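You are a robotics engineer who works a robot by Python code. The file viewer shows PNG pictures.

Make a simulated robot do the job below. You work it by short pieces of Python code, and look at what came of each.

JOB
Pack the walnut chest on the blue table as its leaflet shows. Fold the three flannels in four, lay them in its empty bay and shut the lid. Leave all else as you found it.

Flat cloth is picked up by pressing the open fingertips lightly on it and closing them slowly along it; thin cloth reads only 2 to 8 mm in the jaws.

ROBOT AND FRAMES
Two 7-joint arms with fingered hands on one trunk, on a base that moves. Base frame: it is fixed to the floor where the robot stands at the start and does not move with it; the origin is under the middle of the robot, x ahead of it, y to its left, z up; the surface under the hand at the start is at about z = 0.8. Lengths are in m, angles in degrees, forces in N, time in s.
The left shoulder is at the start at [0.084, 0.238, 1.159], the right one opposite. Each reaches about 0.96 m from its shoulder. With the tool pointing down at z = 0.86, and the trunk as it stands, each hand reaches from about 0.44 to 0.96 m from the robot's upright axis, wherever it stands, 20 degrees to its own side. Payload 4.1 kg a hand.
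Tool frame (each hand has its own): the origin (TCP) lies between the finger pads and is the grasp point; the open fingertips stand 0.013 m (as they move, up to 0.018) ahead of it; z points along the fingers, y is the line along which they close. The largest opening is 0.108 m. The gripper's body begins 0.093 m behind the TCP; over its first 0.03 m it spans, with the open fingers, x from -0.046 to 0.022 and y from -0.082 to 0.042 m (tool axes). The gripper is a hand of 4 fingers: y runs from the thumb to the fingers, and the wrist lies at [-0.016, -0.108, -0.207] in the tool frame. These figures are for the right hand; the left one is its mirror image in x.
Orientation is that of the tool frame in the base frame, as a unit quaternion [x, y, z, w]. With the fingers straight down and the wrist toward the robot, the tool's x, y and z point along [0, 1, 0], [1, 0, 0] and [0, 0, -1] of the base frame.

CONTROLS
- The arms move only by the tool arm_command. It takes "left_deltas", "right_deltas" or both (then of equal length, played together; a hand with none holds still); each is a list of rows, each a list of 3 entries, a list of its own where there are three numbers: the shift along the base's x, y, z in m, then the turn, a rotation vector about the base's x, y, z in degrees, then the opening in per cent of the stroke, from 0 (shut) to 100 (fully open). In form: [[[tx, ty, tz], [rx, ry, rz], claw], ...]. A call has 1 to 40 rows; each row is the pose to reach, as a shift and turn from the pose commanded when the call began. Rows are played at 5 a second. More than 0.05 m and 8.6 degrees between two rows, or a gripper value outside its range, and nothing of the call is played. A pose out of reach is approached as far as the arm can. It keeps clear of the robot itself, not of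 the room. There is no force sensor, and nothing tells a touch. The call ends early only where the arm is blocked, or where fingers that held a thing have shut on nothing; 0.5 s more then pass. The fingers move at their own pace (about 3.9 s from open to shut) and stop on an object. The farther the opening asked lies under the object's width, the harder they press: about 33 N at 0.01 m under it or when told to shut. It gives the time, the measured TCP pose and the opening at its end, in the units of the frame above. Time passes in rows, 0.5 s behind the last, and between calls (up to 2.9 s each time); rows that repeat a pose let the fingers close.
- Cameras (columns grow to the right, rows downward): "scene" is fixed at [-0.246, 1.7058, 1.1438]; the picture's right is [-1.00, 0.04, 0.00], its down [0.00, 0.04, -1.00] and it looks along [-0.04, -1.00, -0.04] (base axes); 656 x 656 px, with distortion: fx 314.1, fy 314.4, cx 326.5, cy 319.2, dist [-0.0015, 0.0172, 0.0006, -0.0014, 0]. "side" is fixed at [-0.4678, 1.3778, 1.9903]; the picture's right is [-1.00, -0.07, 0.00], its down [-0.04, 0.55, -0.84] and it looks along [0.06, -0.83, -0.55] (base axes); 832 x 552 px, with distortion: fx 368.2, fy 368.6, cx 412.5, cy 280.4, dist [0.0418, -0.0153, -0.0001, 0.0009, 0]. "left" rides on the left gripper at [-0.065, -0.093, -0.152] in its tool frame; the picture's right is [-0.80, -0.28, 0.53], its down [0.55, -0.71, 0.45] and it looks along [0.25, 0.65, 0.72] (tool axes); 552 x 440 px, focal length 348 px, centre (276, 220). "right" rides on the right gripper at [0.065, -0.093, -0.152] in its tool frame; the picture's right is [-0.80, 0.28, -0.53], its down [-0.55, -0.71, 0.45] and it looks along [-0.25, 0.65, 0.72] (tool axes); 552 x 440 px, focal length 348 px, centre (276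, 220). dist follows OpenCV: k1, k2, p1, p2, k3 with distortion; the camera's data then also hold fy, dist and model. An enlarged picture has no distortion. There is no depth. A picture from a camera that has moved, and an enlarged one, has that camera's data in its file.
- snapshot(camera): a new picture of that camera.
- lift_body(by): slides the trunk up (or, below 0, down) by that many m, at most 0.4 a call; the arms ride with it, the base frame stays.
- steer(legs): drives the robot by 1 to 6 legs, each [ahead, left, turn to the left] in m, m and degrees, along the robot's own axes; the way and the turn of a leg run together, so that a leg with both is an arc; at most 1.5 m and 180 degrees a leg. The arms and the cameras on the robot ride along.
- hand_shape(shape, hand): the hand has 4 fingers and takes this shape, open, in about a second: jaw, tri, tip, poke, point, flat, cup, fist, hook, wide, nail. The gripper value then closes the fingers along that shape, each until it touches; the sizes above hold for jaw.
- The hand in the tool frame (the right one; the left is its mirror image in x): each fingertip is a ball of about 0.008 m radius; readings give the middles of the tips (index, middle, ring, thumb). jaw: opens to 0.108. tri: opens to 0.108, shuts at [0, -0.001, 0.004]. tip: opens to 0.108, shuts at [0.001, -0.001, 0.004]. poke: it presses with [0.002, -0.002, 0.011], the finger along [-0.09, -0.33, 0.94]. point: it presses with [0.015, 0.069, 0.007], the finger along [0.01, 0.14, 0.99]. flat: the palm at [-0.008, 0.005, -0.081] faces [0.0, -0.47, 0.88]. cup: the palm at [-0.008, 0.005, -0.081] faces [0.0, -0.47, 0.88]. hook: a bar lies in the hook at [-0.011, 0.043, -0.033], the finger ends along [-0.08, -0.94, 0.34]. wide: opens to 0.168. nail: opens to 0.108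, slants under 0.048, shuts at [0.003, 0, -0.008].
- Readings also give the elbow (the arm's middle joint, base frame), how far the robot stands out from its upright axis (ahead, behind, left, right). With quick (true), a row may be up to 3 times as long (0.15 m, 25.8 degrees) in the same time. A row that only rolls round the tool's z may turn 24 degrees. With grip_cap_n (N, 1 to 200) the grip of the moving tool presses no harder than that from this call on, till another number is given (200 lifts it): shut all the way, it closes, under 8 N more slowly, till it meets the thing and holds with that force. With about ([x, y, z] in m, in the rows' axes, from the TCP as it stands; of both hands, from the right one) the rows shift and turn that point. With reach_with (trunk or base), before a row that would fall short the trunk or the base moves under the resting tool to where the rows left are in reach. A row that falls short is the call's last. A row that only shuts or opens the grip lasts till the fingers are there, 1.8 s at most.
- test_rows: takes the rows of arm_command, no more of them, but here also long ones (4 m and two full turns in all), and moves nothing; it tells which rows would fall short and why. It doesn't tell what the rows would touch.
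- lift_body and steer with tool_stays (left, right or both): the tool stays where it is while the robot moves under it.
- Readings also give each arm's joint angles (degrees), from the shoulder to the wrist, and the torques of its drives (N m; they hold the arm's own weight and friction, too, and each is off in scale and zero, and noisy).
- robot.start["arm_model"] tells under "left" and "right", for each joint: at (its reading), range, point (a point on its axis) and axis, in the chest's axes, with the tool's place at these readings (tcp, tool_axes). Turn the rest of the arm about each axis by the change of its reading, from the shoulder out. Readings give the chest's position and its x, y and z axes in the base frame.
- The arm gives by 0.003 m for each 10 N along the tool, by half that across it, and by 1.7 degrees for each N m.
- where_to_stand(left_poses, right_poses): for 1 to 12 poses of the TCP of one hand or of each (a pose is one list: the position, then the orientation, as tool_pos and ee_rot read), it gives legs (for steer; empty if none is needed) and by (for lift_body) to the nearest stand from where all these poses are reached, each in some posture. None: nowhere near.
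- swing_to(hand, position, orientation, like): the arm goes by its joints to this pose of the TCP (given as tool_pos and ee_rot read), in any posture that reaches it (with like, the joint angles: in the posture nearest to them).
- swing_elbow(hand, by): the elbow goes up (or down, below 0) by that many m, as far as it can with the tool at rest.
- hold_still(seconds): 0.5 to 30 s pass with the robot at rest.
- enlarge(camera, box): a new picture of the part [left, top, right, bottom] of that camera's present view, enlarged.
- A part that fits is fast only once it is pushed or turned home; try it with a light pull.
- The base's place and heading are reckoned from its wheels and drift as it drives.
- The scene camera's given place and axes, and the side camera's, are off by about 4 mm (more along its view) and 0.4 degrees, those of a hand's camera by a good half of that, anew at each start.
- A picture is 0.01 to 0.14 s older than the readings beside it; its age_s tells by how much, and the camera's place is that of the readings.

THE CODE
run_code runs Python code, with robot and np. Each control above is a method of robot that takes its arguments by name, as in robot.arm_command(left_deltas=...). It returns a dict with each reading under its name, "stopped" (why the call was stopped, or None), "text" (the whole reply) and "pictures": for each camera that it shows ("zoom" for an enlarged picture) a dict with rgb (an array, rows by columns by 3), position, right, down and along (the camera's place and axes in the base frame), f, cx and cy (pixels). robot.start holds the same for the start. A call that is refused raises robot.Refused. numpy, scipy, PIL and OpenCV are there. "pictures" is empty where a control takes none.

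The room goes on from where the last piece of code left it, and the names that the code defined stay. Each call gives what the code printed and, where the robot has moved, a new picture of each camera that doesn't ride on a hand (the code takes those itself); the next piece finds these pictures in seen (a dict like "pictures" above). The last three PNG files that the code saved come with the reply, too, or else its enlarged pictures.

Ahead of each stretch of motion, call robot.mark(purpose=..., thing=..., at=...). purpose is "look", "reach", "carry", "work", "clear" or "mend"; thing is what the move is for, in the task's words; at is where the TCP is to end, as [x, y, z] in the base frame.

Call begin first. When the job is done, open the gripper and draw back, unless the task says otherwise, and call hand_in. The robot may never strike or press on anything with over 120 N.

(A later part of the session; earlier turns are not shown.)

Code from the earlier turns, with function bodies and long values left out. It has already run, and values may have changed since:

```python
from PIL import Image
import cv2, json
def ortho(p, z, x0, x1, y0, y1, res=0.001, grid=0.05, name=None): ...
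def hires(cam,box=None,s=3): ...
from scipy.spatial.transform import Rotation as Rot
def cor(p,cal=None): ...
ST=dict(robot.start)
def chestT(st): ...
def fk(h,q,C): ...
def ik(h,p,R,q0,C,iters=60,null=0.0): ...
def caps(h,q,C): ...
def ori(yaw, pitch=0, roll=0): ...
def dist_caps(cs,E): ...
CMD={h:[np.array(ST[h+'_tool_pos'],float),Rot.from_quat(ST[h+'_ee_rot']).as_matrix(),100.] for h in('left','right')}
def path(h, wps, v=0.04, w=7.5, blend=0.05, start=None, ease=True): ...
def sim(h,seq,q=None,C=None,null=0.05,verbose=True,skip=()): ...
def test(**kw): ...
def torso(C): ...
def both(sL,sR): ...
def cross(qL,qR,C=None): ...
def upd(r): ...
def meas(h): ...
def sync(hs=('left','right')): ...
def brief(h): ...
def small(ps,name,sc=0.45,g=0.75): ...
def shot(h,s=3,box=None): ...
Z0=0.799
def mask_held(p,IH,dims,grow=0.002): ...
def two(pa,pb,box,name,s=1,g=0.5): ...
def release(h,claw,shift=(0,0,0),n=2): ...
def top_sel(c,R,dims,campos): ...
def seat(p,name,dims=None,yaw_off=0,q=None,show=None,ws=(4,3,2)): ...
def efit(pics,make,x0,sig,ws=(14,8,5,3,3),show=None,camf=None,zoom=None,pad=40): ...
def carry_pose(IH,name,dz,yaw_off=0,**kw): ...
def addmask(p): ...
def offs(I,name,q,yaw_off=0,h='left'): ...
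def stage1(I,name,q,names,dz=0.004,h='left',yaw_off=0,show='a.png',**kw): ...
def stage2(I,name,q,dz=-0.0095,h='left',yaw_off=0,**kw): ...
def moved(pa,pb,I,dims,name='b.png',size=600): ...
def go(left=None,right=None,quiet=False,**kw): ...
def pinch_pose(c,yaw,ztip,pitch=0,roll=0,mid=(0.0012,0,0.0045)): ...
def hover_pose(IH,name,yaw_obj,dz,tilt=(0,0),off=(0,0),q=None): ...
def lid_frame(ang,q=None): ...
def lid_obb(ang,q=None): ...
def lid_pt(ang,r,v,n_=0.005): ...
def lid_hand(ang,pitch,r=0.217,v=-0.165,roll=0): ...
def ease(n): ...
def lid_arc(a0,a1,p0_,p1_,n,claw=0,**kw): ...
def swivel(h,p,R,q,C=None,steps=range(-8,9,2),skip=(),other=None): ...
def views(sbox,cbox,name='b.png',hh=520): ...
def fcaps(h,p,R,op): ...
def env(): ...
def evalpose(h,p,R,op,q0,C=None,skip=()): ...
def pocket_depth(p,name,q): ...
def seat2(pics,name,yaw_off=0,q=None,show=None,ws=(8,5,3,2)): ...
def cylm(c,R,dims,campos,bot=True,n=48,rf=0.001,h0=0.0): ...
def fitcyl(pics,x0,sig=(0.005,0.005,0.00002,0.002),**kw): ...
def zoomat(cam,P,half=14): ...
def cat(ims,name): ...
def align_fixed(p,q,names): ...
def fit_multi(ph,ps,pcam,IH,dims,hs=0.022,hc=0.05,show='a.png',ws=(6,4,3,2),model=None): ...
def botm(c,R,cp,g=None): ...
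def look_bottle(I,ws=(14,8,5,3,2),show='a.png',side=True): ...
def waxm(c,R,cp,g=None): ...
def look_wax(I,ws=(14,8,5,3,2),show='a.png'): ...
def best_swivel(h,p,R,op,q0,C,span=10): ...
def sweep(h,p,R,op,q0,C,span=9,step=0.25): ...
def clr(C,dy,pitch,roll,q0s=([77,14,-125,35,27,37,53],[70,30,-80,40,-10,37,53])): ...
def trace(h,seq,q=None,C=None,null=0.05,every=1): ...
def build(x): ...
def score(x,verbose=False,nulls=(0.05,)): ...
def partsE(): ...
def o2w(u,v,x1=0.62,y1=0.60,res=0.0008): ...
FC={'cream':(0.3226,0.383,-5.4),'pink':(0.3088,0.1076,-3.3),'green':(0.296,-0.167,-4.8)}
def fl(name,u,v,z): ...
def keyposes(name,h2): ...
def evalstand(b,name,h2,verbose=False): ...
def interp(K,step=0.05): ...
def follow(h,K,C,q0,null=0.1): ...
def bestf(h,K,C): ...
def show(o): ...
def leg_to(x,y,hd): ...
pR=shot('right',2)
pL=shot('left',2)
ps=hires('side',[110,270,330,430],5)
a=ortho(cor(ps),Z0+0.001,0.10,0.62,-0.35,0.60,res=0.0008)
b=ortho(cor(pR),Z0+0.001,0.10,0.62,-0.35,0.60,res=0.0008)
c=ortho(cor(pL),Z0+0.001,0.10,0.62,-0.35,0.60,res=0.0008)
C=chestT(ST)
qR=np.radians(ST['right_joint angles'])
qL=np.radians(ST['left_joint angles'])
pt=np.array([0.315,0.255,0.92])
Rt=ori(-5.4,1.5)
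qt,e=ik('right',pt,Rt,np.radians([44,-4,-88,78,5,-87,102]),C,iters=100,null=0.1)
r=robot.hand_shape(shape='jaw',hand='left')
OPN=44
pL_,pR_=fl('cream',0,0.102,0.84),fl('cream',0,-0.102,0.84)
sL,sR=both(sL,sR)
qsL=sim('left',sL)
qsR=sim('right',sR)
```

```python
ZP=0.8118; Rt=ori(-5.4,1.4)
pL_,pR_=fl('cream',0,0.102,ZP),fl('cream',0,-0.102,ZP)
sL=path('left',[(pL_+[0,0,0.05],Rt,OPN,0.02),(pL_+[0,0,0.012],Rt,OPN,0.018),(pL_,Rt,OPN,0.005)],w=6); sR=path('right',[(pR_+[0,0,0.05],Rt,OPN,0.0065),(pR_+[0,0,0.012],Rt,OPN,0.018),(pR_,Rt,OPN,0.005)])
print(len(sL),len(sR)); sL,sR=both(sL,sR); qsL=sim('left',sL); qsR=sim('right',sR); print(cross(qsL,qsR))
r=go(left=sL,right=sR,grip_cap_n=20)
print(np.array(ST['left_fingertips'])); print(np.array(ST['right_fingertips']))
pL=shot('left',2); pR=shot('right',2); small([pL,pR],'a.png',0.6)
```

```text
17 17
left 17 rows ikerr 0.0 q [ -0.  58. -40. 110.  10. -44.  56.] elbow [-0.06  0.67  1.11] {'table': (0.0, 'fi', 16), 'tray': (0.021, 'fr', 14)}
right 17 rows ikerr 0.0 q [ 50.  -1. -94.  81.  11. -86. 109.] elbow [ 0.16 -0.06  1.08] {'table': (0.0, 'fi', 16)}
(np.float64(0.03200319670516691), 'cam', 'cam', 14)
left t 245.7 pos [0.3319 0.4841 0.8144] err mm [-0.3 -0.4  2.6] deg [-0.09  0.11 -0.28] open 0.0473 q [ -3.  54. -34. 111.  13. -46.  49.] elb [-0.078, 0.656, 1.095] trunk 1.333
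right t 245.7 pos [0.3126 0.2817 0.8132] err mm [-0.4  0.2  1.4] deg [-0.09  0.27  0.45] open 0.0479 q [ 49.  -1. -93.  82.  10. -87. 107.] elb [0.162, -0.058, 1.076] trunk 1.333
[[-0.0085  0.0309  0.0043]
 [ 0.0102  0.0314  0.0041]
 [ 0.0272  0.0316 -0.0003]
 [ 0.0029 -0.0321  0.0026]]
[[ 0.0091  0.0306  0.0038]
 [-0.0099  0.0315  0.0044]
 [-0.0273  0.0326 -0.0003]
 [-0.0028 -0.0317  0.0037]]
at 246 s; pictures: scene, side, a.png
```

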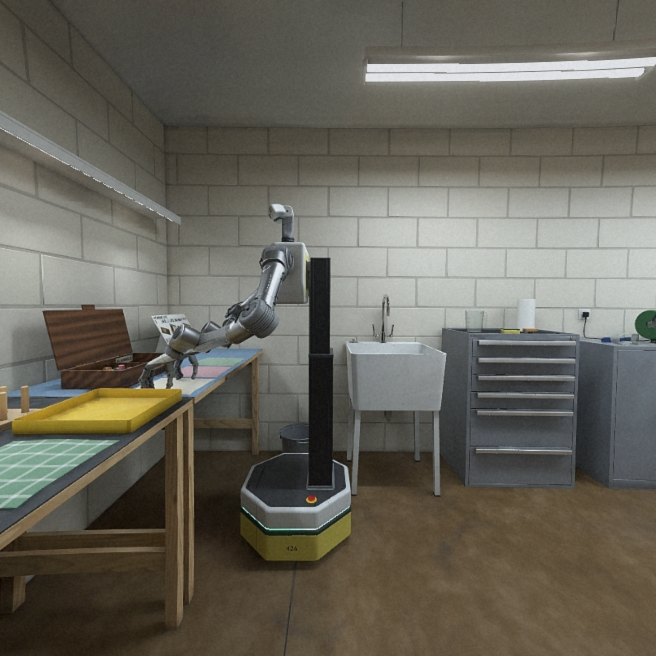

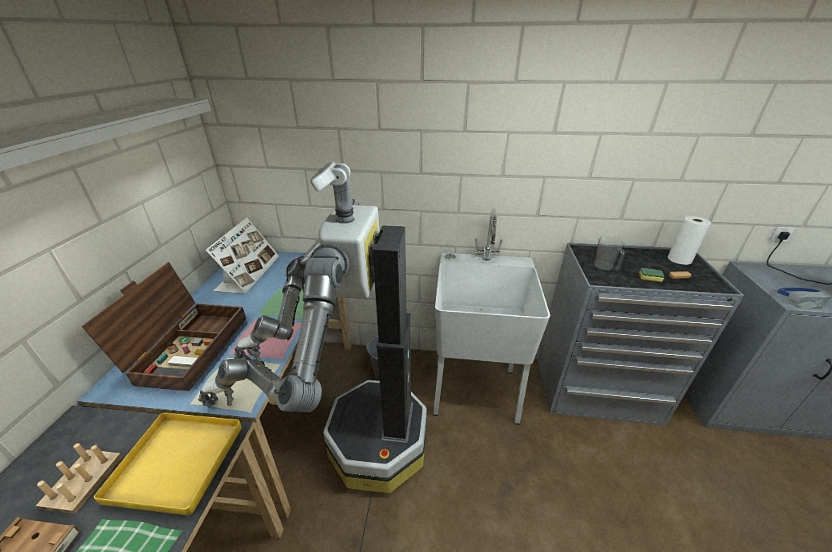

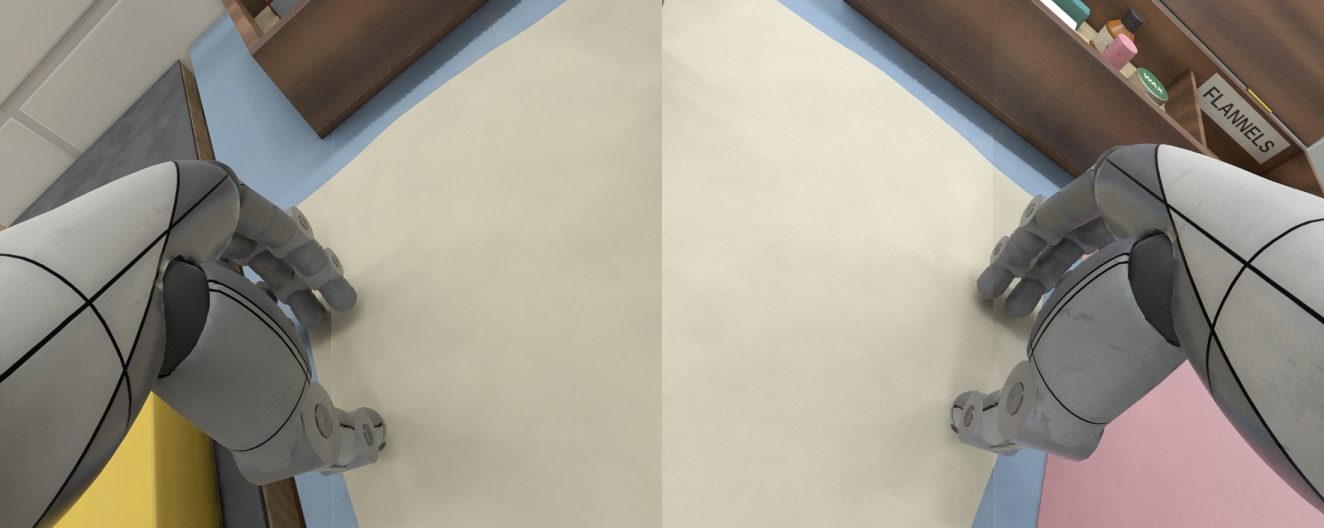

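```python
robot.mark(purpose='work',thing='cream flannel',at=fl('cream',0,0.102,ZP).round(3).tolist())
def closing(h,dz=0,c1=0,step=4):
    p,R,c=CMD[h]; return [(p+[0,0,dz],R,float(k)) for k in np.r_[np.arange(c-step,c1+step-0.5,-step),c1,c1]]
r=go(left=closing('left',0.0008),right=closing('right'),grip_cap_n=20)
print(np.array(ST['left_fingertips'])); print(np.array(ST['right_fingertips']))
pL=shot('left',2); pR=shot('right',2); small([pL,pR],'a.png',0.6); views([180,370,280,425],[125,350,215,410],'b.png')
```

```text
left t 251.5 pos [0.3319 0.4837 0.815 ] err mm [-0.3 -0.8  2.4] deg [-0.1  -0.06 -0.28] open 0.0 q [ -3.  54. -33. 111.  13. -46.  49.] elb [-0.079, 0.656, 1.094] trunk 1.333
right t 251.5 pos [0.3129 0.2818 0.8131] err mm [-0.1  0.3  1.3] deg [-0.02  0.02  0.29] open 0.0011 q [ 49.  -1. -93.  81.  10. -87. 108.] elb [0.162, -0.058, 1.075] trunk 1.333
[[-0.01    0.0094  0.0058]
 [ 0.0112 -0.0074  0.0007]
 [ 0.0281 -0.0001 -0.0003]
 [-0.0034  0.0041  0.0031]]
[[ 0.0097  0.0088  0.0043]
 [-0.0104  0.0032  0.0025]
 [-0.0271  0.0041  0.0008]
 [ 0.0029  0.0026 -0.0011]]
at 255 s; pictures: scene, side, a.png, b.png
```

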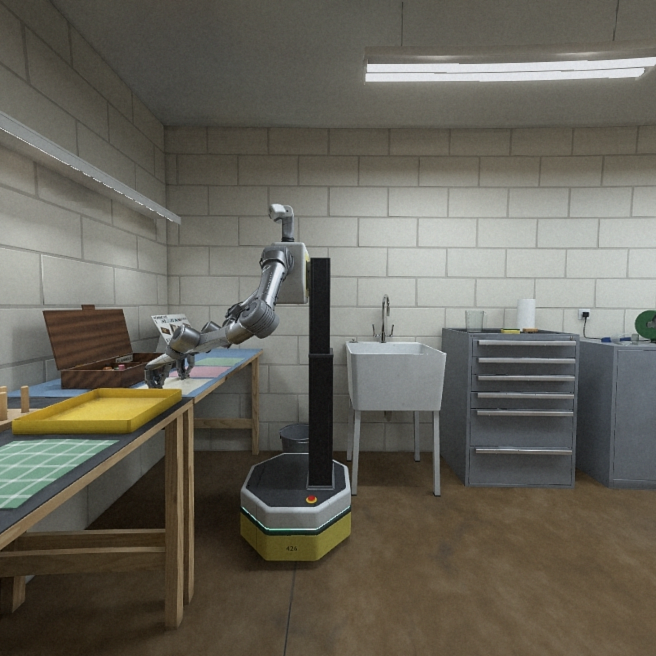

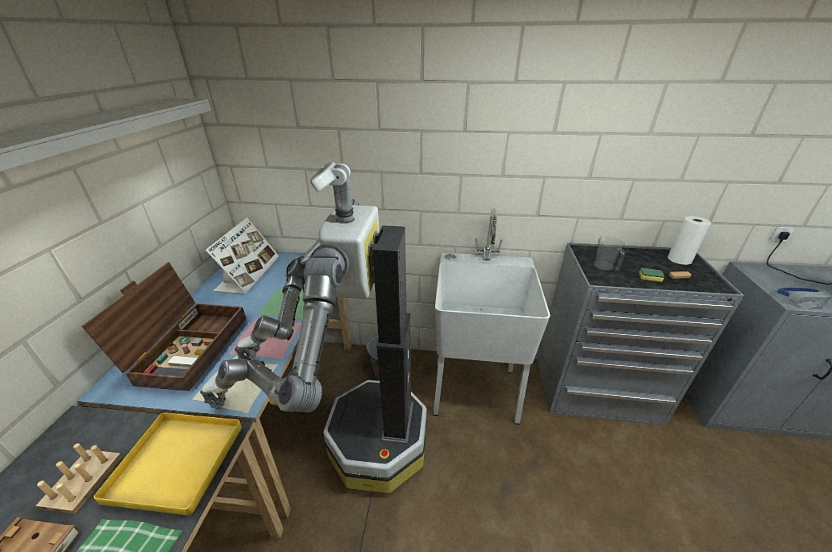

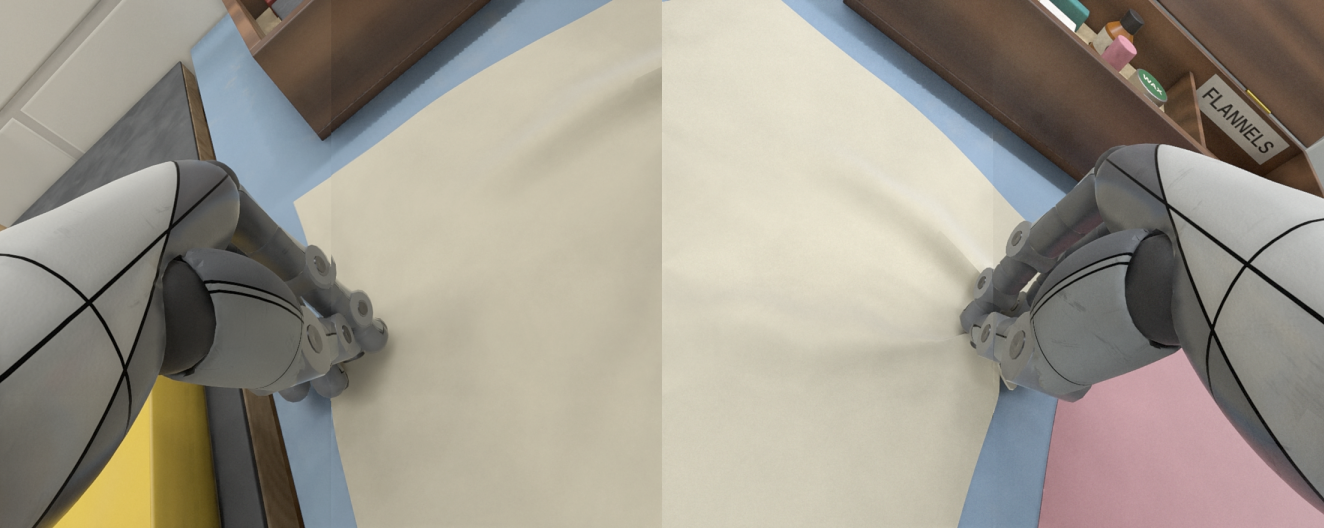

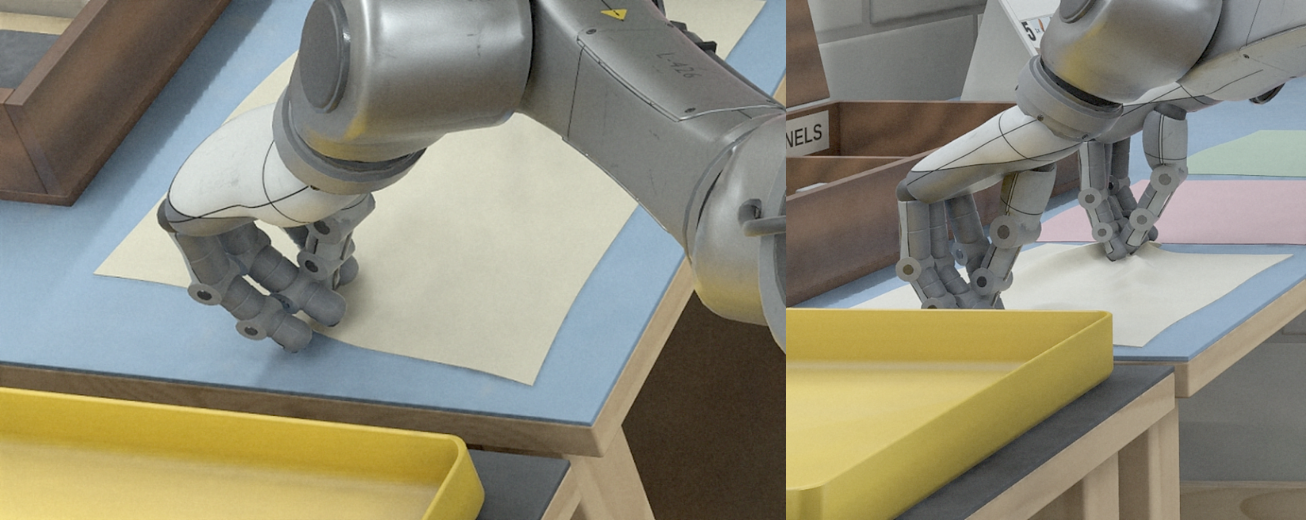

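```python
zl=robot.enlarge(camera='left',box=[220,220,370,370])['pictures']['zoom']['rgb']; zr=robot.enlarge(camera='right',box=[182,220,332,370])['pictures']['zoom']['rgb']
Image.fromarray(np.concatenate([zl,zr],1)).resize((1400,int(1400*zl.shape[0]/(2*zl.shape[1])))).save('a.png')
a=ortho(cor(pL),Z0+0.002,0.12,0.52,0.2,0.58,res=0.0007); b=ortho(cor(pR),Z0+0.002,0.12,0.52,0.2,0.58,res=0.0007); c=ortho(cor(hires('side',[180,340,300,425],5)),Z0+0.002,0.12,0.52,0.2,0.58,res=0.0007)
Image.fromarray(np.concatenate([a,b,c],1)).save('b.png'); views([195,385,225,412],[160,362,200,388],'c.png')
```

```text
at 258 s; pictures: a.png, b.png, c.png
```

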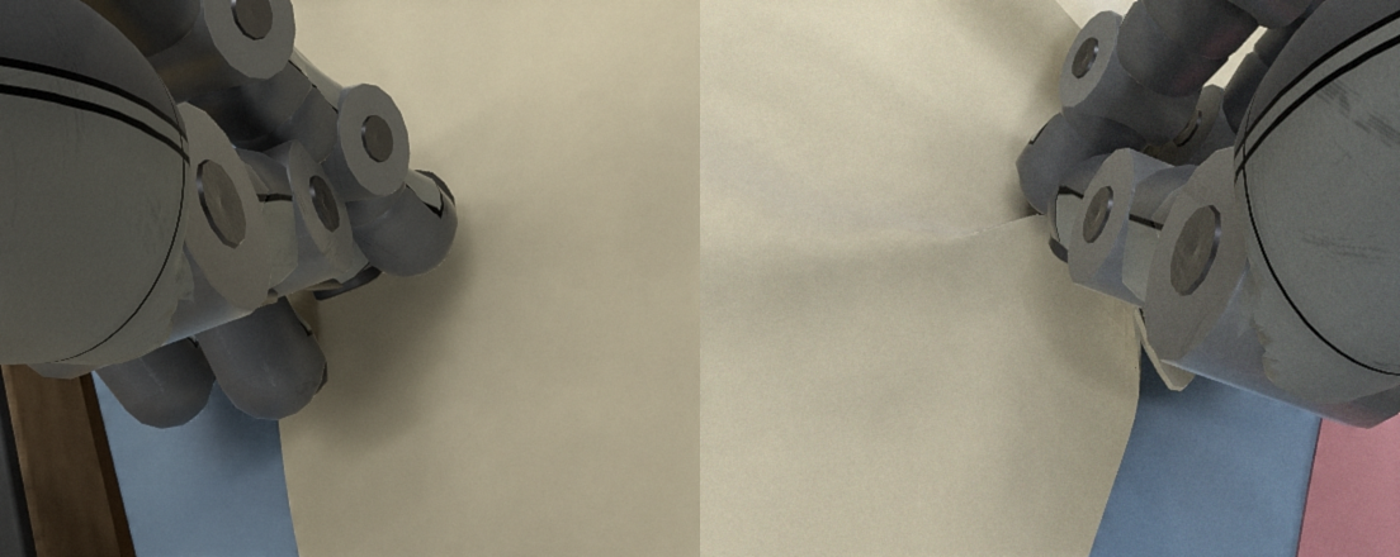

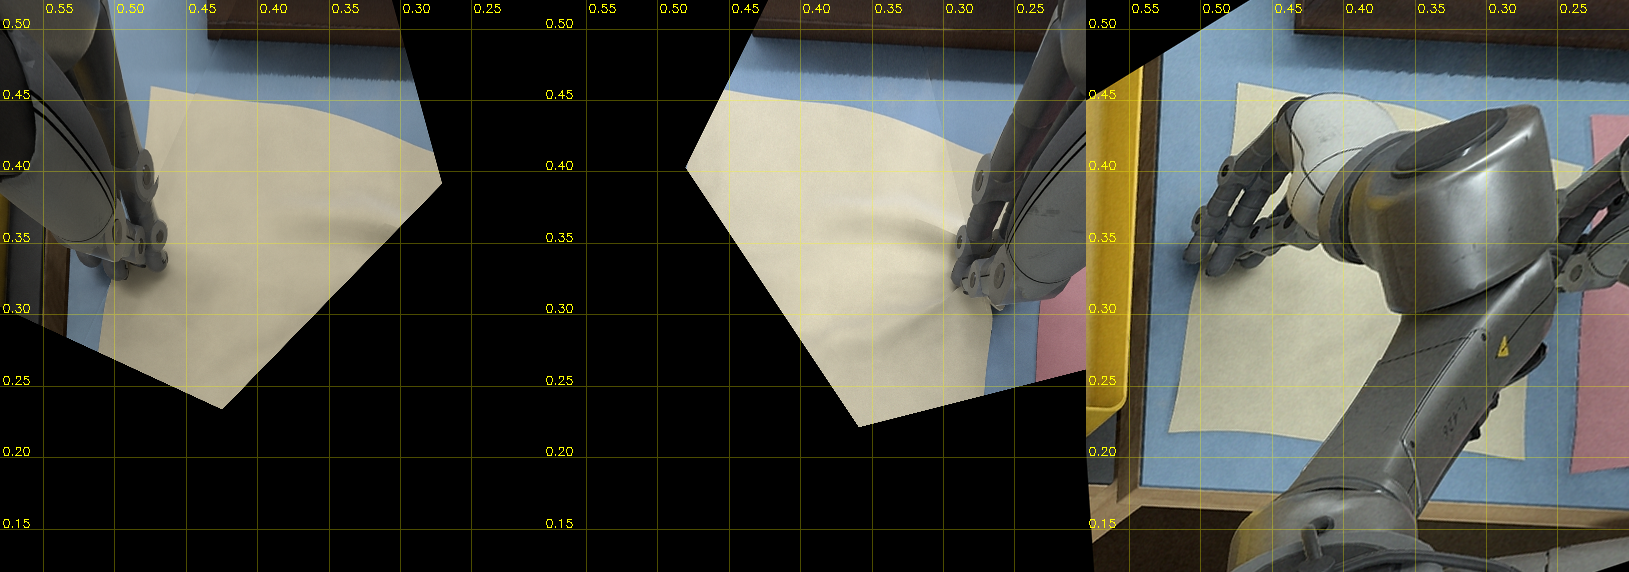

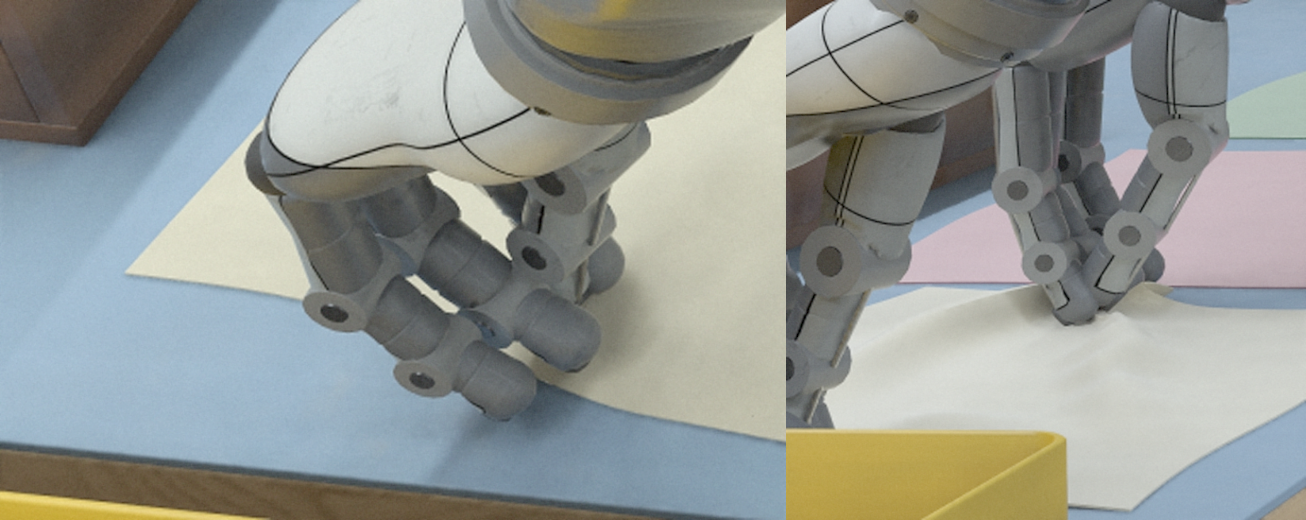

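```python
robot.mark(purpose='mend',thing='cream flannel',at=[0.334,0.474,0.8138])
Rl=ori(-10,1.4); pl=np.array([0.334,0.474,0.8136]); p0,R0,_=CMD['left']
sq=[(p0+[0,0,0.006],R0,4),(p0+[0,0,0.011],R0,10)]
sq+=path('left',[(pl+[0,0,0.011],Rl,72,0.0012)],start=sq[-1],ease=False); sq+=path('left',[(pl,Rl,72,0.004)],start=sq[-1])
print(len(sq)); r=go(left=sq); print(np.array(ST['left_fingertips']))
```

```text
16
left t 262.0 pos [0.3331 0.4742 0.8143] err mm [-0.9  0.2  0.7] deg [-0.06 -0.22 -0.14] open 0.079 q [ -2.  55. -35. 111.  14. -44.  46.] elb [-0.072, 0.659, 1.099] trunk 1.333
[[-0.0088  0.0467  0.0045]
 [ 0.0106  0.0463  0.0039]
 [ 0.0287  0.0464  0.0012]
 [ 0.005  -0.0472  0.0029]]
at 262 s; pictures: scene, side
```

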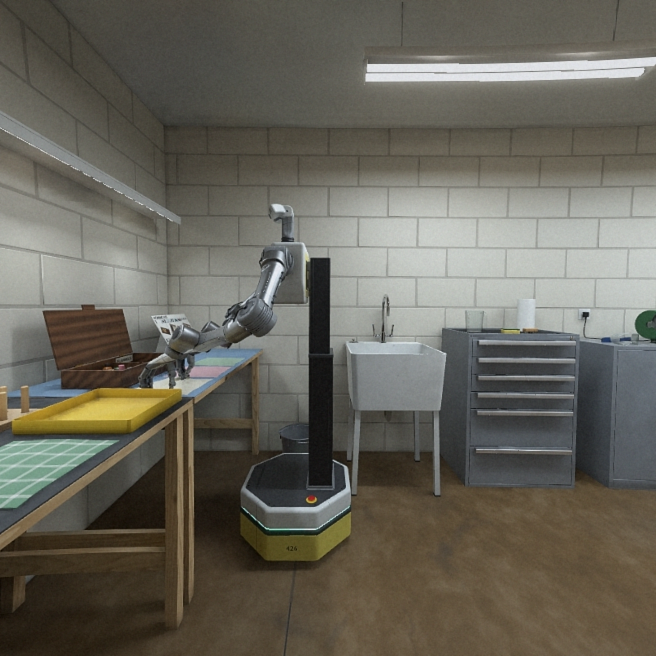

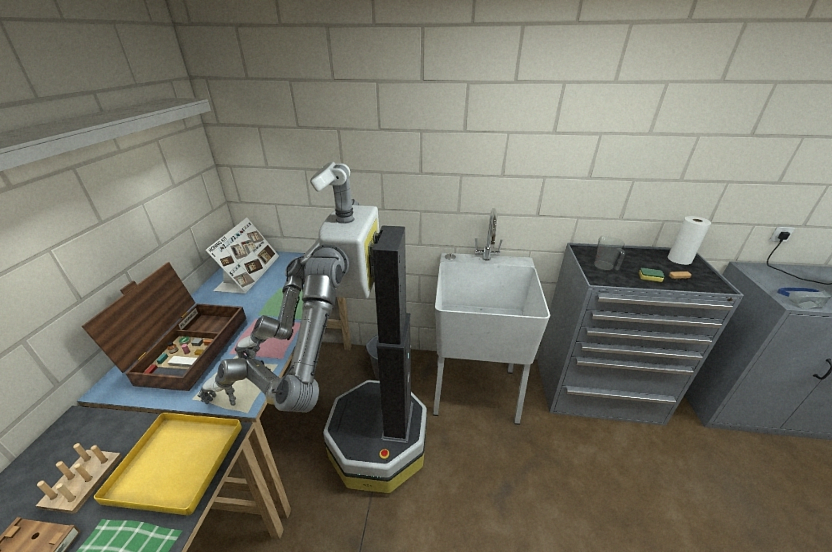

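```python
brief('left'); brief('right'); print(CMD['left'][2],CMD['right'][2])
pL=shot('left',2); small([pL],'a.png',0.7); views([195,385,225,412],[135,365,185,395],'b.png')
```

```text
left t 262.0 pos [0.3331 0.4742 0.8143] err mm [-0.9  0.2  0.7] deg [-0.06 -0.22 -0.14] open 0.079 q [ -2.  55. -35. 111.  14. -44.  46.] elb [-0.072, 0.659, 1.099] trunk 1.333
right t 262.0 pos [0.3128 0.2822 0.8133] err mm [-0.2  0.7  1.5] deg [-0.02  0.02  0.46] open 0.0004 q [ 49.  -1. -93.  82.  10. -87. 108.] elb [0.162, -0.058, 1.075] trunk 1.333
72.0 0.0
at 262 s; pictures: a.png, b.png
```

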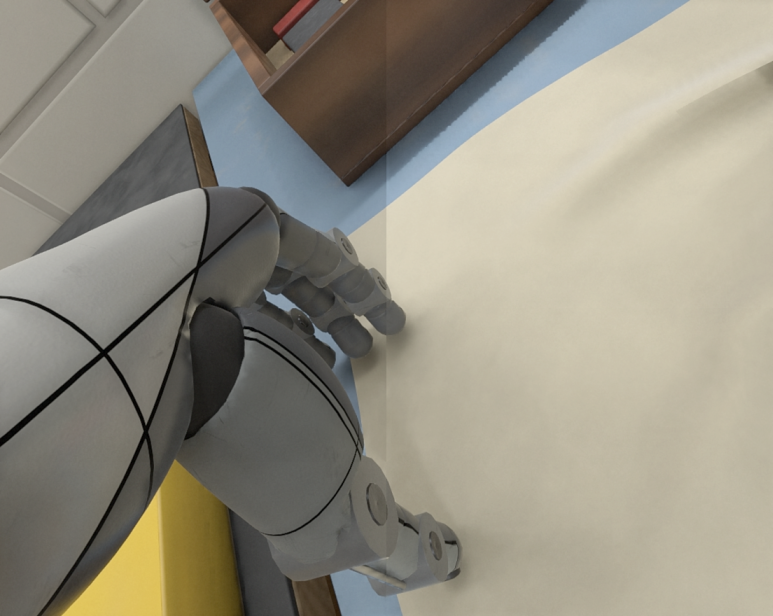

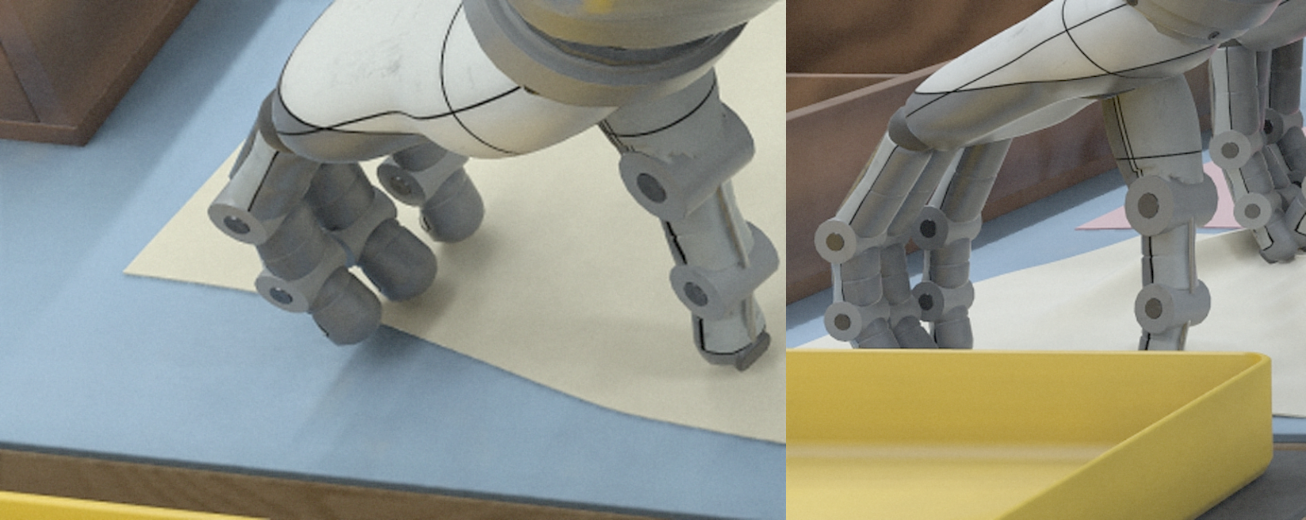

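```python
r=go(left=closing('left',-0.0006,c1=48,step=3)[:-1]); print(np.array(ST['left_fingertips']))
pL=shot('left',2); small([pL],'a.png',0.7); views([195,385,225,412],[135,365,185,395],'b.png')
```

```text
MSG ['stopped in row 3 (left hand): the held thing left the tool; the commanded pose is now the measured one']
STOPPED stopped in row 3 (left hand): the held thing left the tool; the commanded pose is now the measured one
left t 263.9 pos [0.3341 0.4736 0.814 ] err mm [ 0.1 -0.4  1. ] deg [ 0.12 -0.07 -0.14] open 0.0709 q [ -2.  55. -35. 111.  14. -44.  46.] elb [-0.071, 0.659, 1.099] trunk 1.333
[[-0.0077  0.0416  0.0041]
 [ 0.0097  0.0407  0.004 ]
 [ 0.0266  0.042   0.0017]
 [ 0.0048 -0.0461  0.003 ]]
at 264 s; pictures: scene, side, a.png, b.png
```

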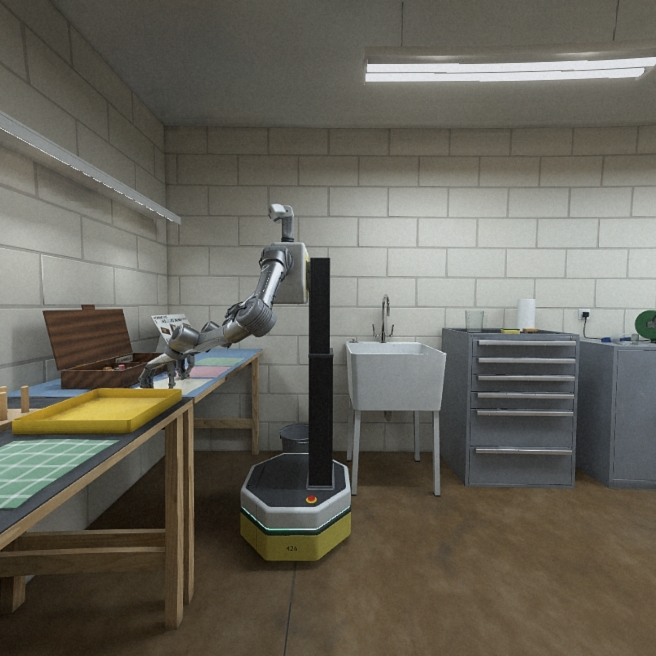

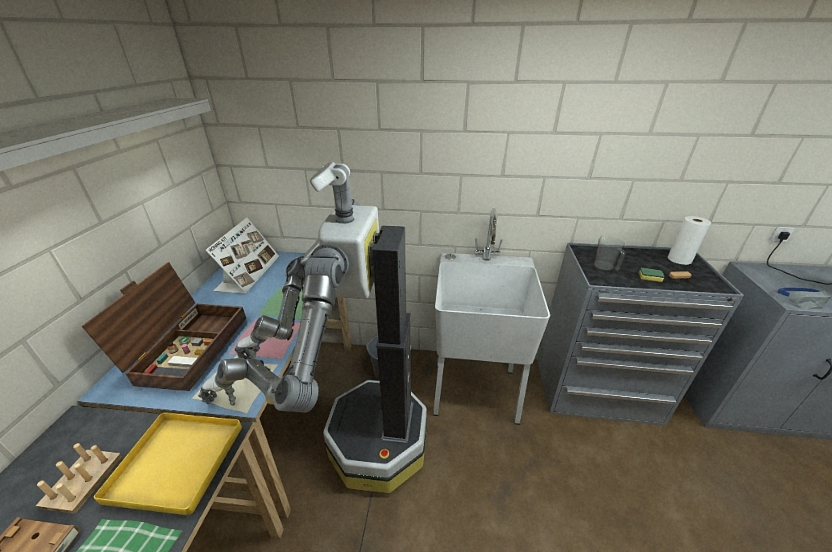

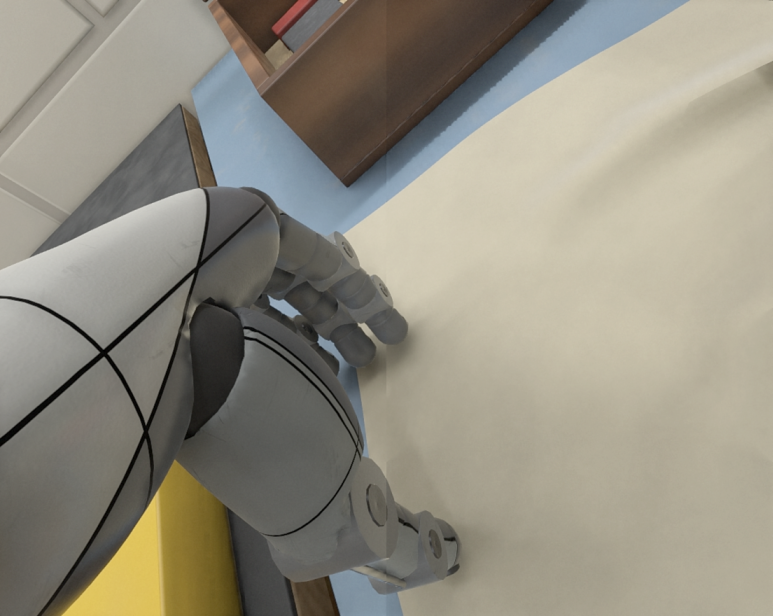

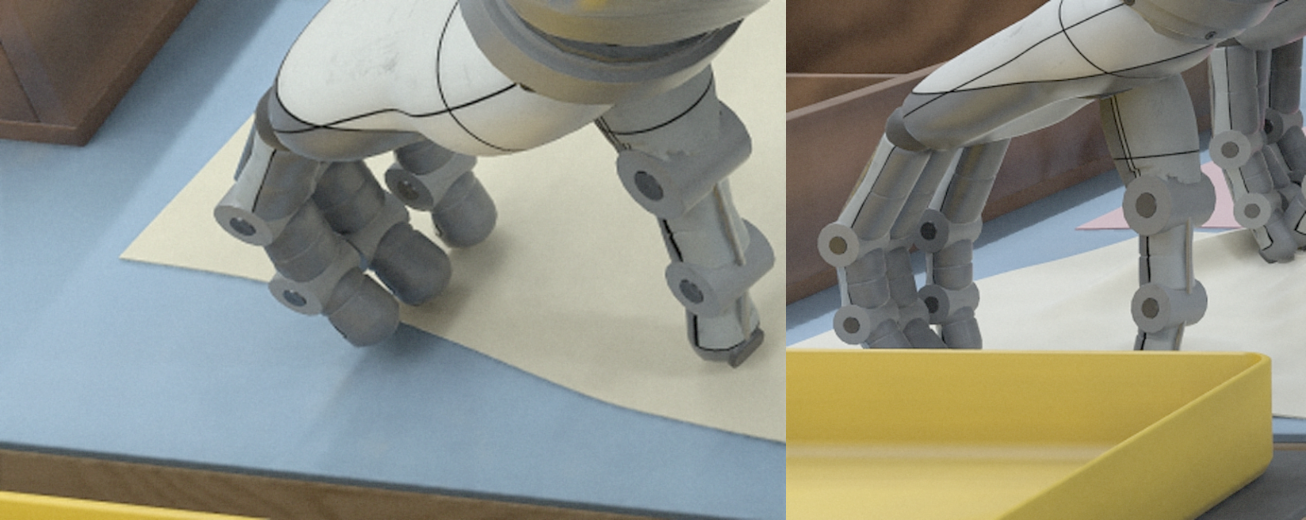

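```python
Rl=ori(-11,-0.4); pl=np.array([0.334,0.4725,0.8116]); CMD['left'][2]=64
r=go(left=[(pl,Rl,64),(pl,Rl,64),(pl,Rl,40)]); print(np.array(ST['left_fingertips']))
pL=shot('left',2); small([pL],'a.png',0.7); views([195,385,225,412],[135,365,185,395],'b.png')
```

```text
MSG ['stopped in row 3 (left hand): the held thing left the tool; the commanded pose is now the measured one']
STOPPED stopped in row 3 (left hand): the held thing left the tool; the commanded pose is now the measured one
left t 266.4 pos [0.3349 0.473  0.8148] err mm [0.9 0.5 3.2] deg [-0.37 -0.04 -0.12] open 0.0466 q [ -0.  56. -36. 111.  18. -45.  45.] elb [-0.061, 0.663, 1.106] trunk 1.333
[[-0.009   0.0356  0.0062]
 [ 0.0098  0.029   0.0044]
 [ 0.0273  0.03    0.0009]
 [ 0.0019 -0.0298  0.0028]]
at 266 s; pictures: scene, side, a.png, b.png
```

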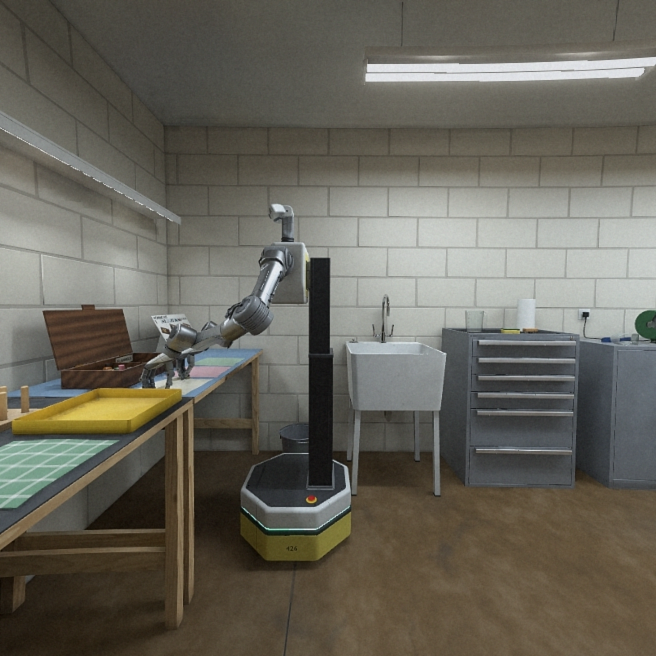

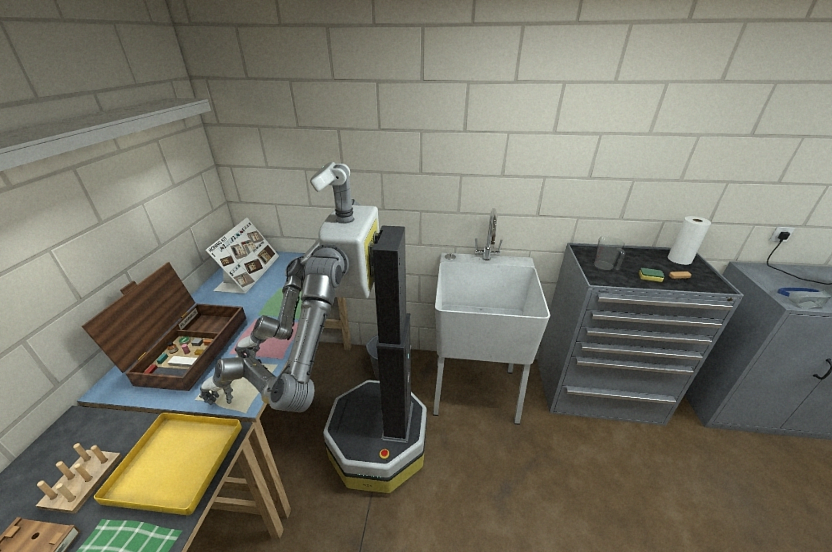

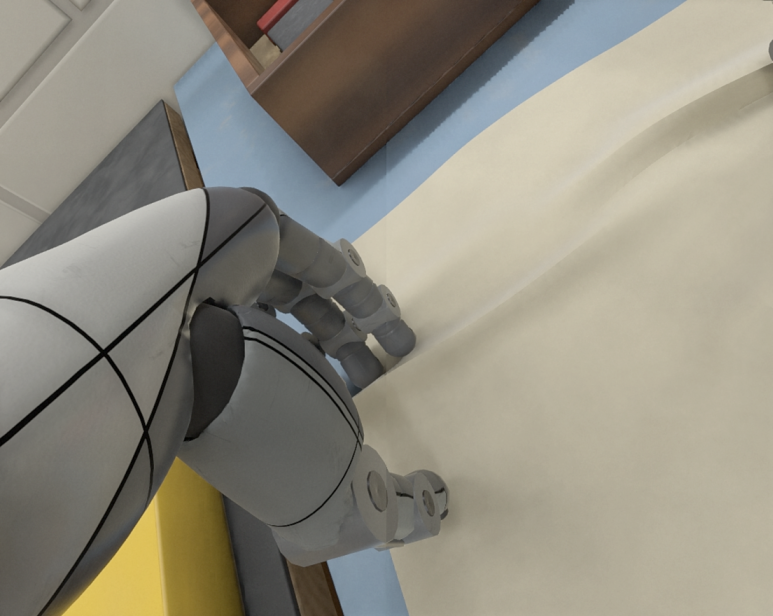

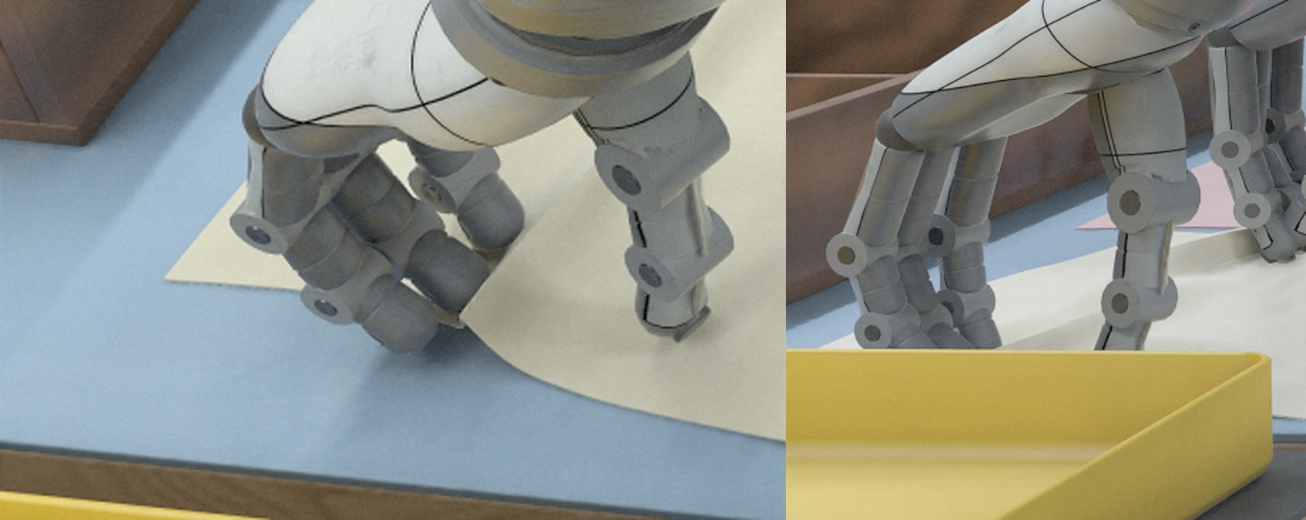

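```python
pR=shot('right',2)
def tipsw(h):
    p,R=meas(h); return p+np.array(ST[h+'_fingertips'])@R.T
def orth3(pics,x0,x1,y0,y1,res=0.0007,z=None,name='b.png',tips=True):
    ims=[]
    for p in pics:
        a=ortho(cor(p),Z0+0.002 if z is None else z,x0,x1,y0,y1,res=res)
        if tips:
            for h in('left','right'):
                for t in tipsw(h): cv2.circle(a,(int((y1-t[1])/res),int((x1-t[0])/res)),4,(255,0,0),1)
        ims.append(a)
    Image.fromarray(np.concatenate(ims,1)).save(name)
ps=hires('side',[180,340,300,425],5)
orth3([pL,pR,ps],0.15,0.50,0.2,0.56)
print(tipsw('left').round(4)); print(tipsw('right').round(4))
```

```text
[[0.3681 0.4573 0.8085]
 [0.3652 0.477  0.8102]
 [0.3696 0.494  0.8136]
 [0.306  0.4806 0.8121]]
[[0.3237 0.2897 0.8092]
 [0.3129 0.2727 0.8127]
 [0.3121 0.2553 0.8141]
 [0.3175 0.2844 0.8148]]
at 266 s; pictures: b.png
```

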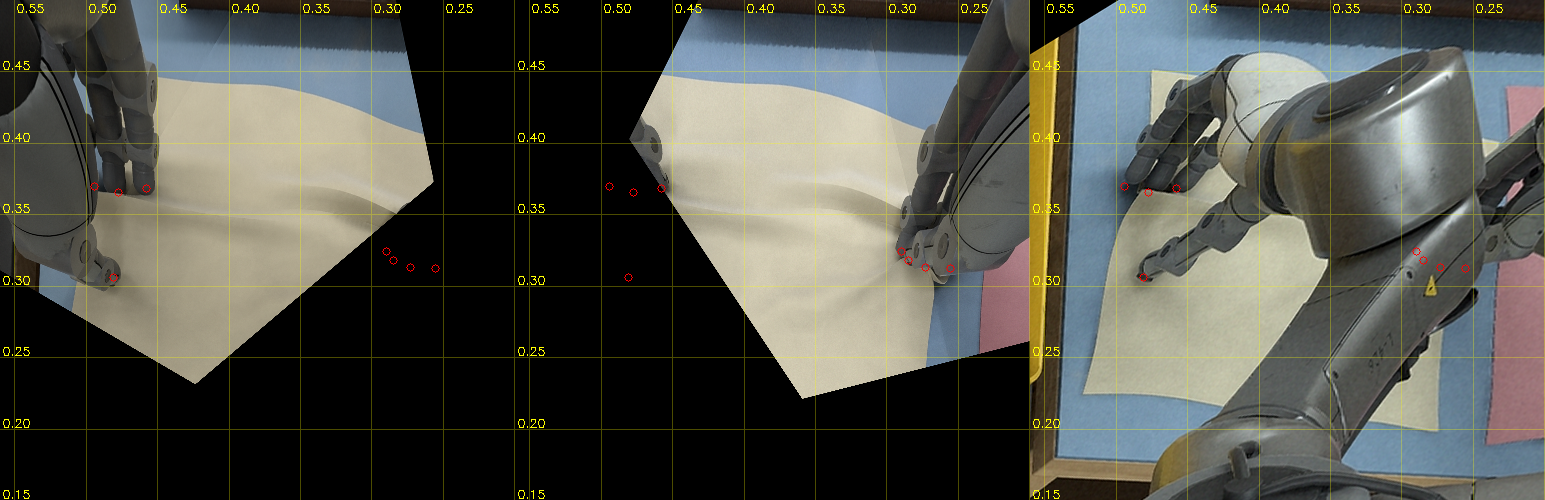

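```python
sync(); CMD['left'][2]=40
pr,Rr,_=CMD['right']; Rr=ori(-6,2.0); pr2=np.array([0.3055,0.2825,0.8120])
sq=[(pr+[0,0,0.002],Rr,6),(pr+[-0.003,0,0.004],Rr,14),(np.r_[pr2[:2],0.8175],Rr,21),(np.r_[pr2[:2],0.8175],Rr,21),(np.r_[pr2[:2],0.8145],Rr,21),(pr2,Rr,21)]
r=go(right=sq); print(tipsw('right').round(4))
pR=shot('right',2); ps=hires('side',[180,340,300,425],5); orth3([pR,ps],0.15,0.50,0.2,0.56); views(None,[160,362,200,388],'a.png')
```

```text
right t 268.1 pos [0.3051 0.2823 0.8136] err mm [-0.4 -0.2  1.6] deg [-0.13  0.14  0.16] open 0.0238 q [ 50.  -1. -95.  82.  10. -88. 110.] elb [0.164, -0.056, 1.078] trunk 1.334
[[0.3229 0.2894 0.8102]
 [0.3226 0.2706 0.8099]
 [0.3212 0.2534 0.8141]
 [0.286  0.2834 0.8096]]
at 268 s; pictures: scene, side, b.png, a.png
```

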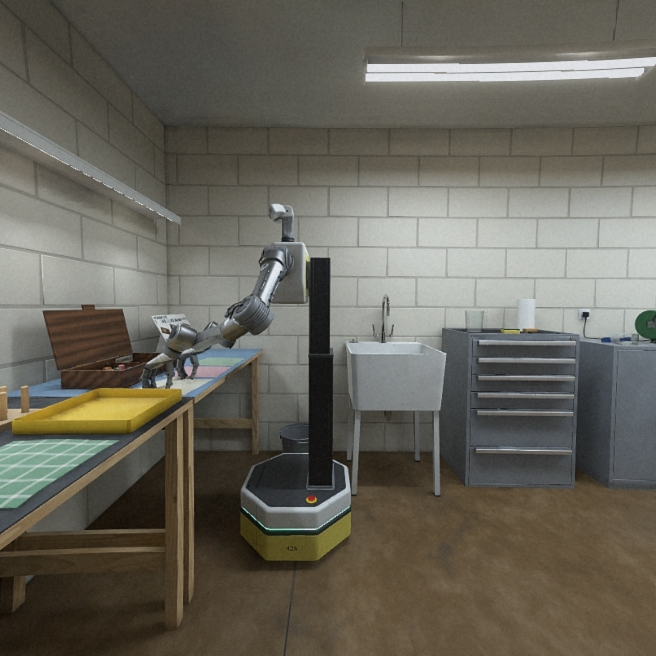

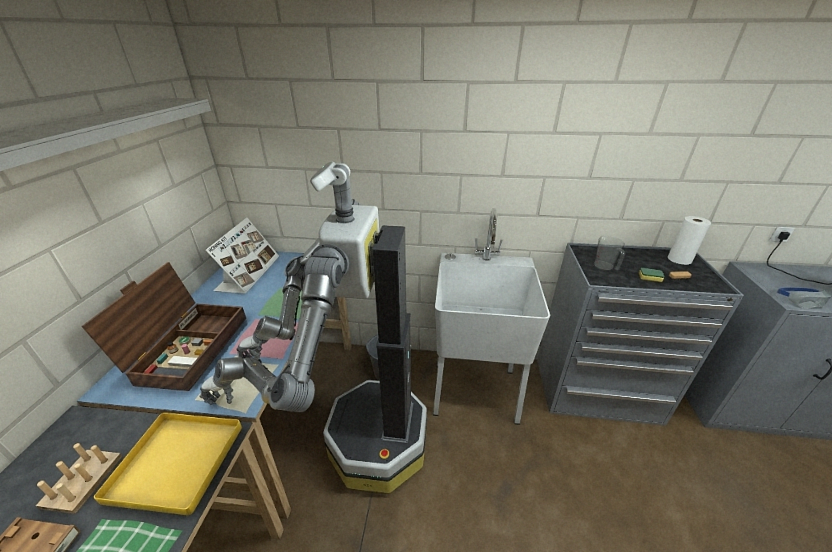

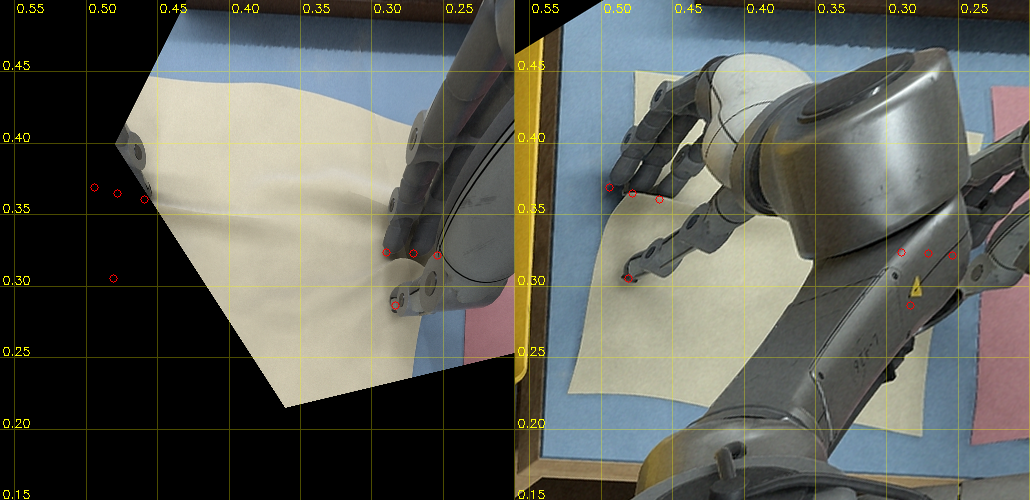

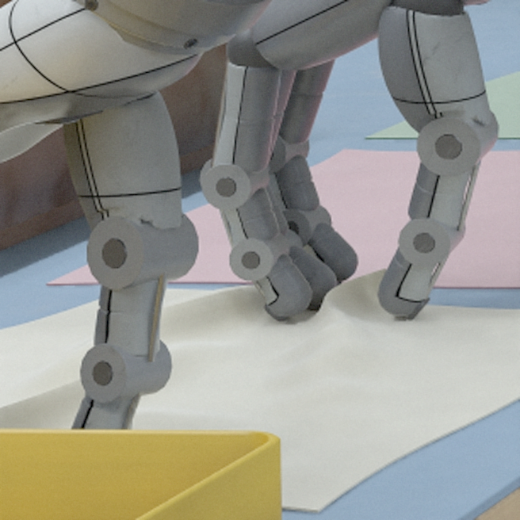

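```python
def rake(h,p,R,op,n=None,frac=1.0):
    # close fully while the hand shifts so that the thumb stays where it is
    m=max(2,int(round(op/0.028/0.2))); d=-R[:,1]*(op/2)*frac; d[2]=0
    return [(p+d*min(1,(k+1)/m),R,0.) for k in range(n or m+2)]
pl=meas('left')[0].copy(); pl[2]=0.8126; Rl=ori(-11,1.0)
sL=rake('left',pl,Rl,0.044); sR=rake('right',CMD['right'][0],CMD['right'][1],0.022,n=len(sL))
robot.mark(purpose='work',thing='cream flannel',at=sL[-1][0].round(3).tolist())
r=go(left=sL,right=sR); print(tipsw('left').round(4)); print(tipsw('right').round(4))
pL=shot('left',2); pR=shot('right',2); ps=hires('side',[180,340,300,425],5); orth3([pL,pR,ps],0.15,0.50,0.2,0.56); views([195,385,225,412],[140,362,200,395],'a.png')
```

```text
left t 270.6 pos [0.3121 0.4775 0.8145] err mm [-0.5  0.1  1.9] deg [ 0.17 -0.08 -0.12] open 0.0 q [ -5.  56. -35. 113.  14. -43.  46.] elb [-0.087, 0.665, 1.106] trunk 1.334
right t 270.6 pos [0.2941 0.285  0.8135] err mm [-0.5  1.4  1.5] deg [ 0.02 -0.03  0.16] open 0.0 q [ 49.  -2. -95.  83.  10. -90. 110.] elb [0.159, -0.055, 1.074] trunk 1.334
[[0.3132 0.4671 0.8092]
 [0.3187 0.487  0.8107]
 [0.3186 0.5035 0.8148]
 [0.3015 0.4785 0.8104]]
[[0.3004 0.2904 0.8088]
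 [0.2896 0.2752 0.8113]
 [0.2919 0.258  0.8131]
 [0.2929 0.2871 0.8106]]
at 271 s; pictures: scene, side, b.png, a.png
```

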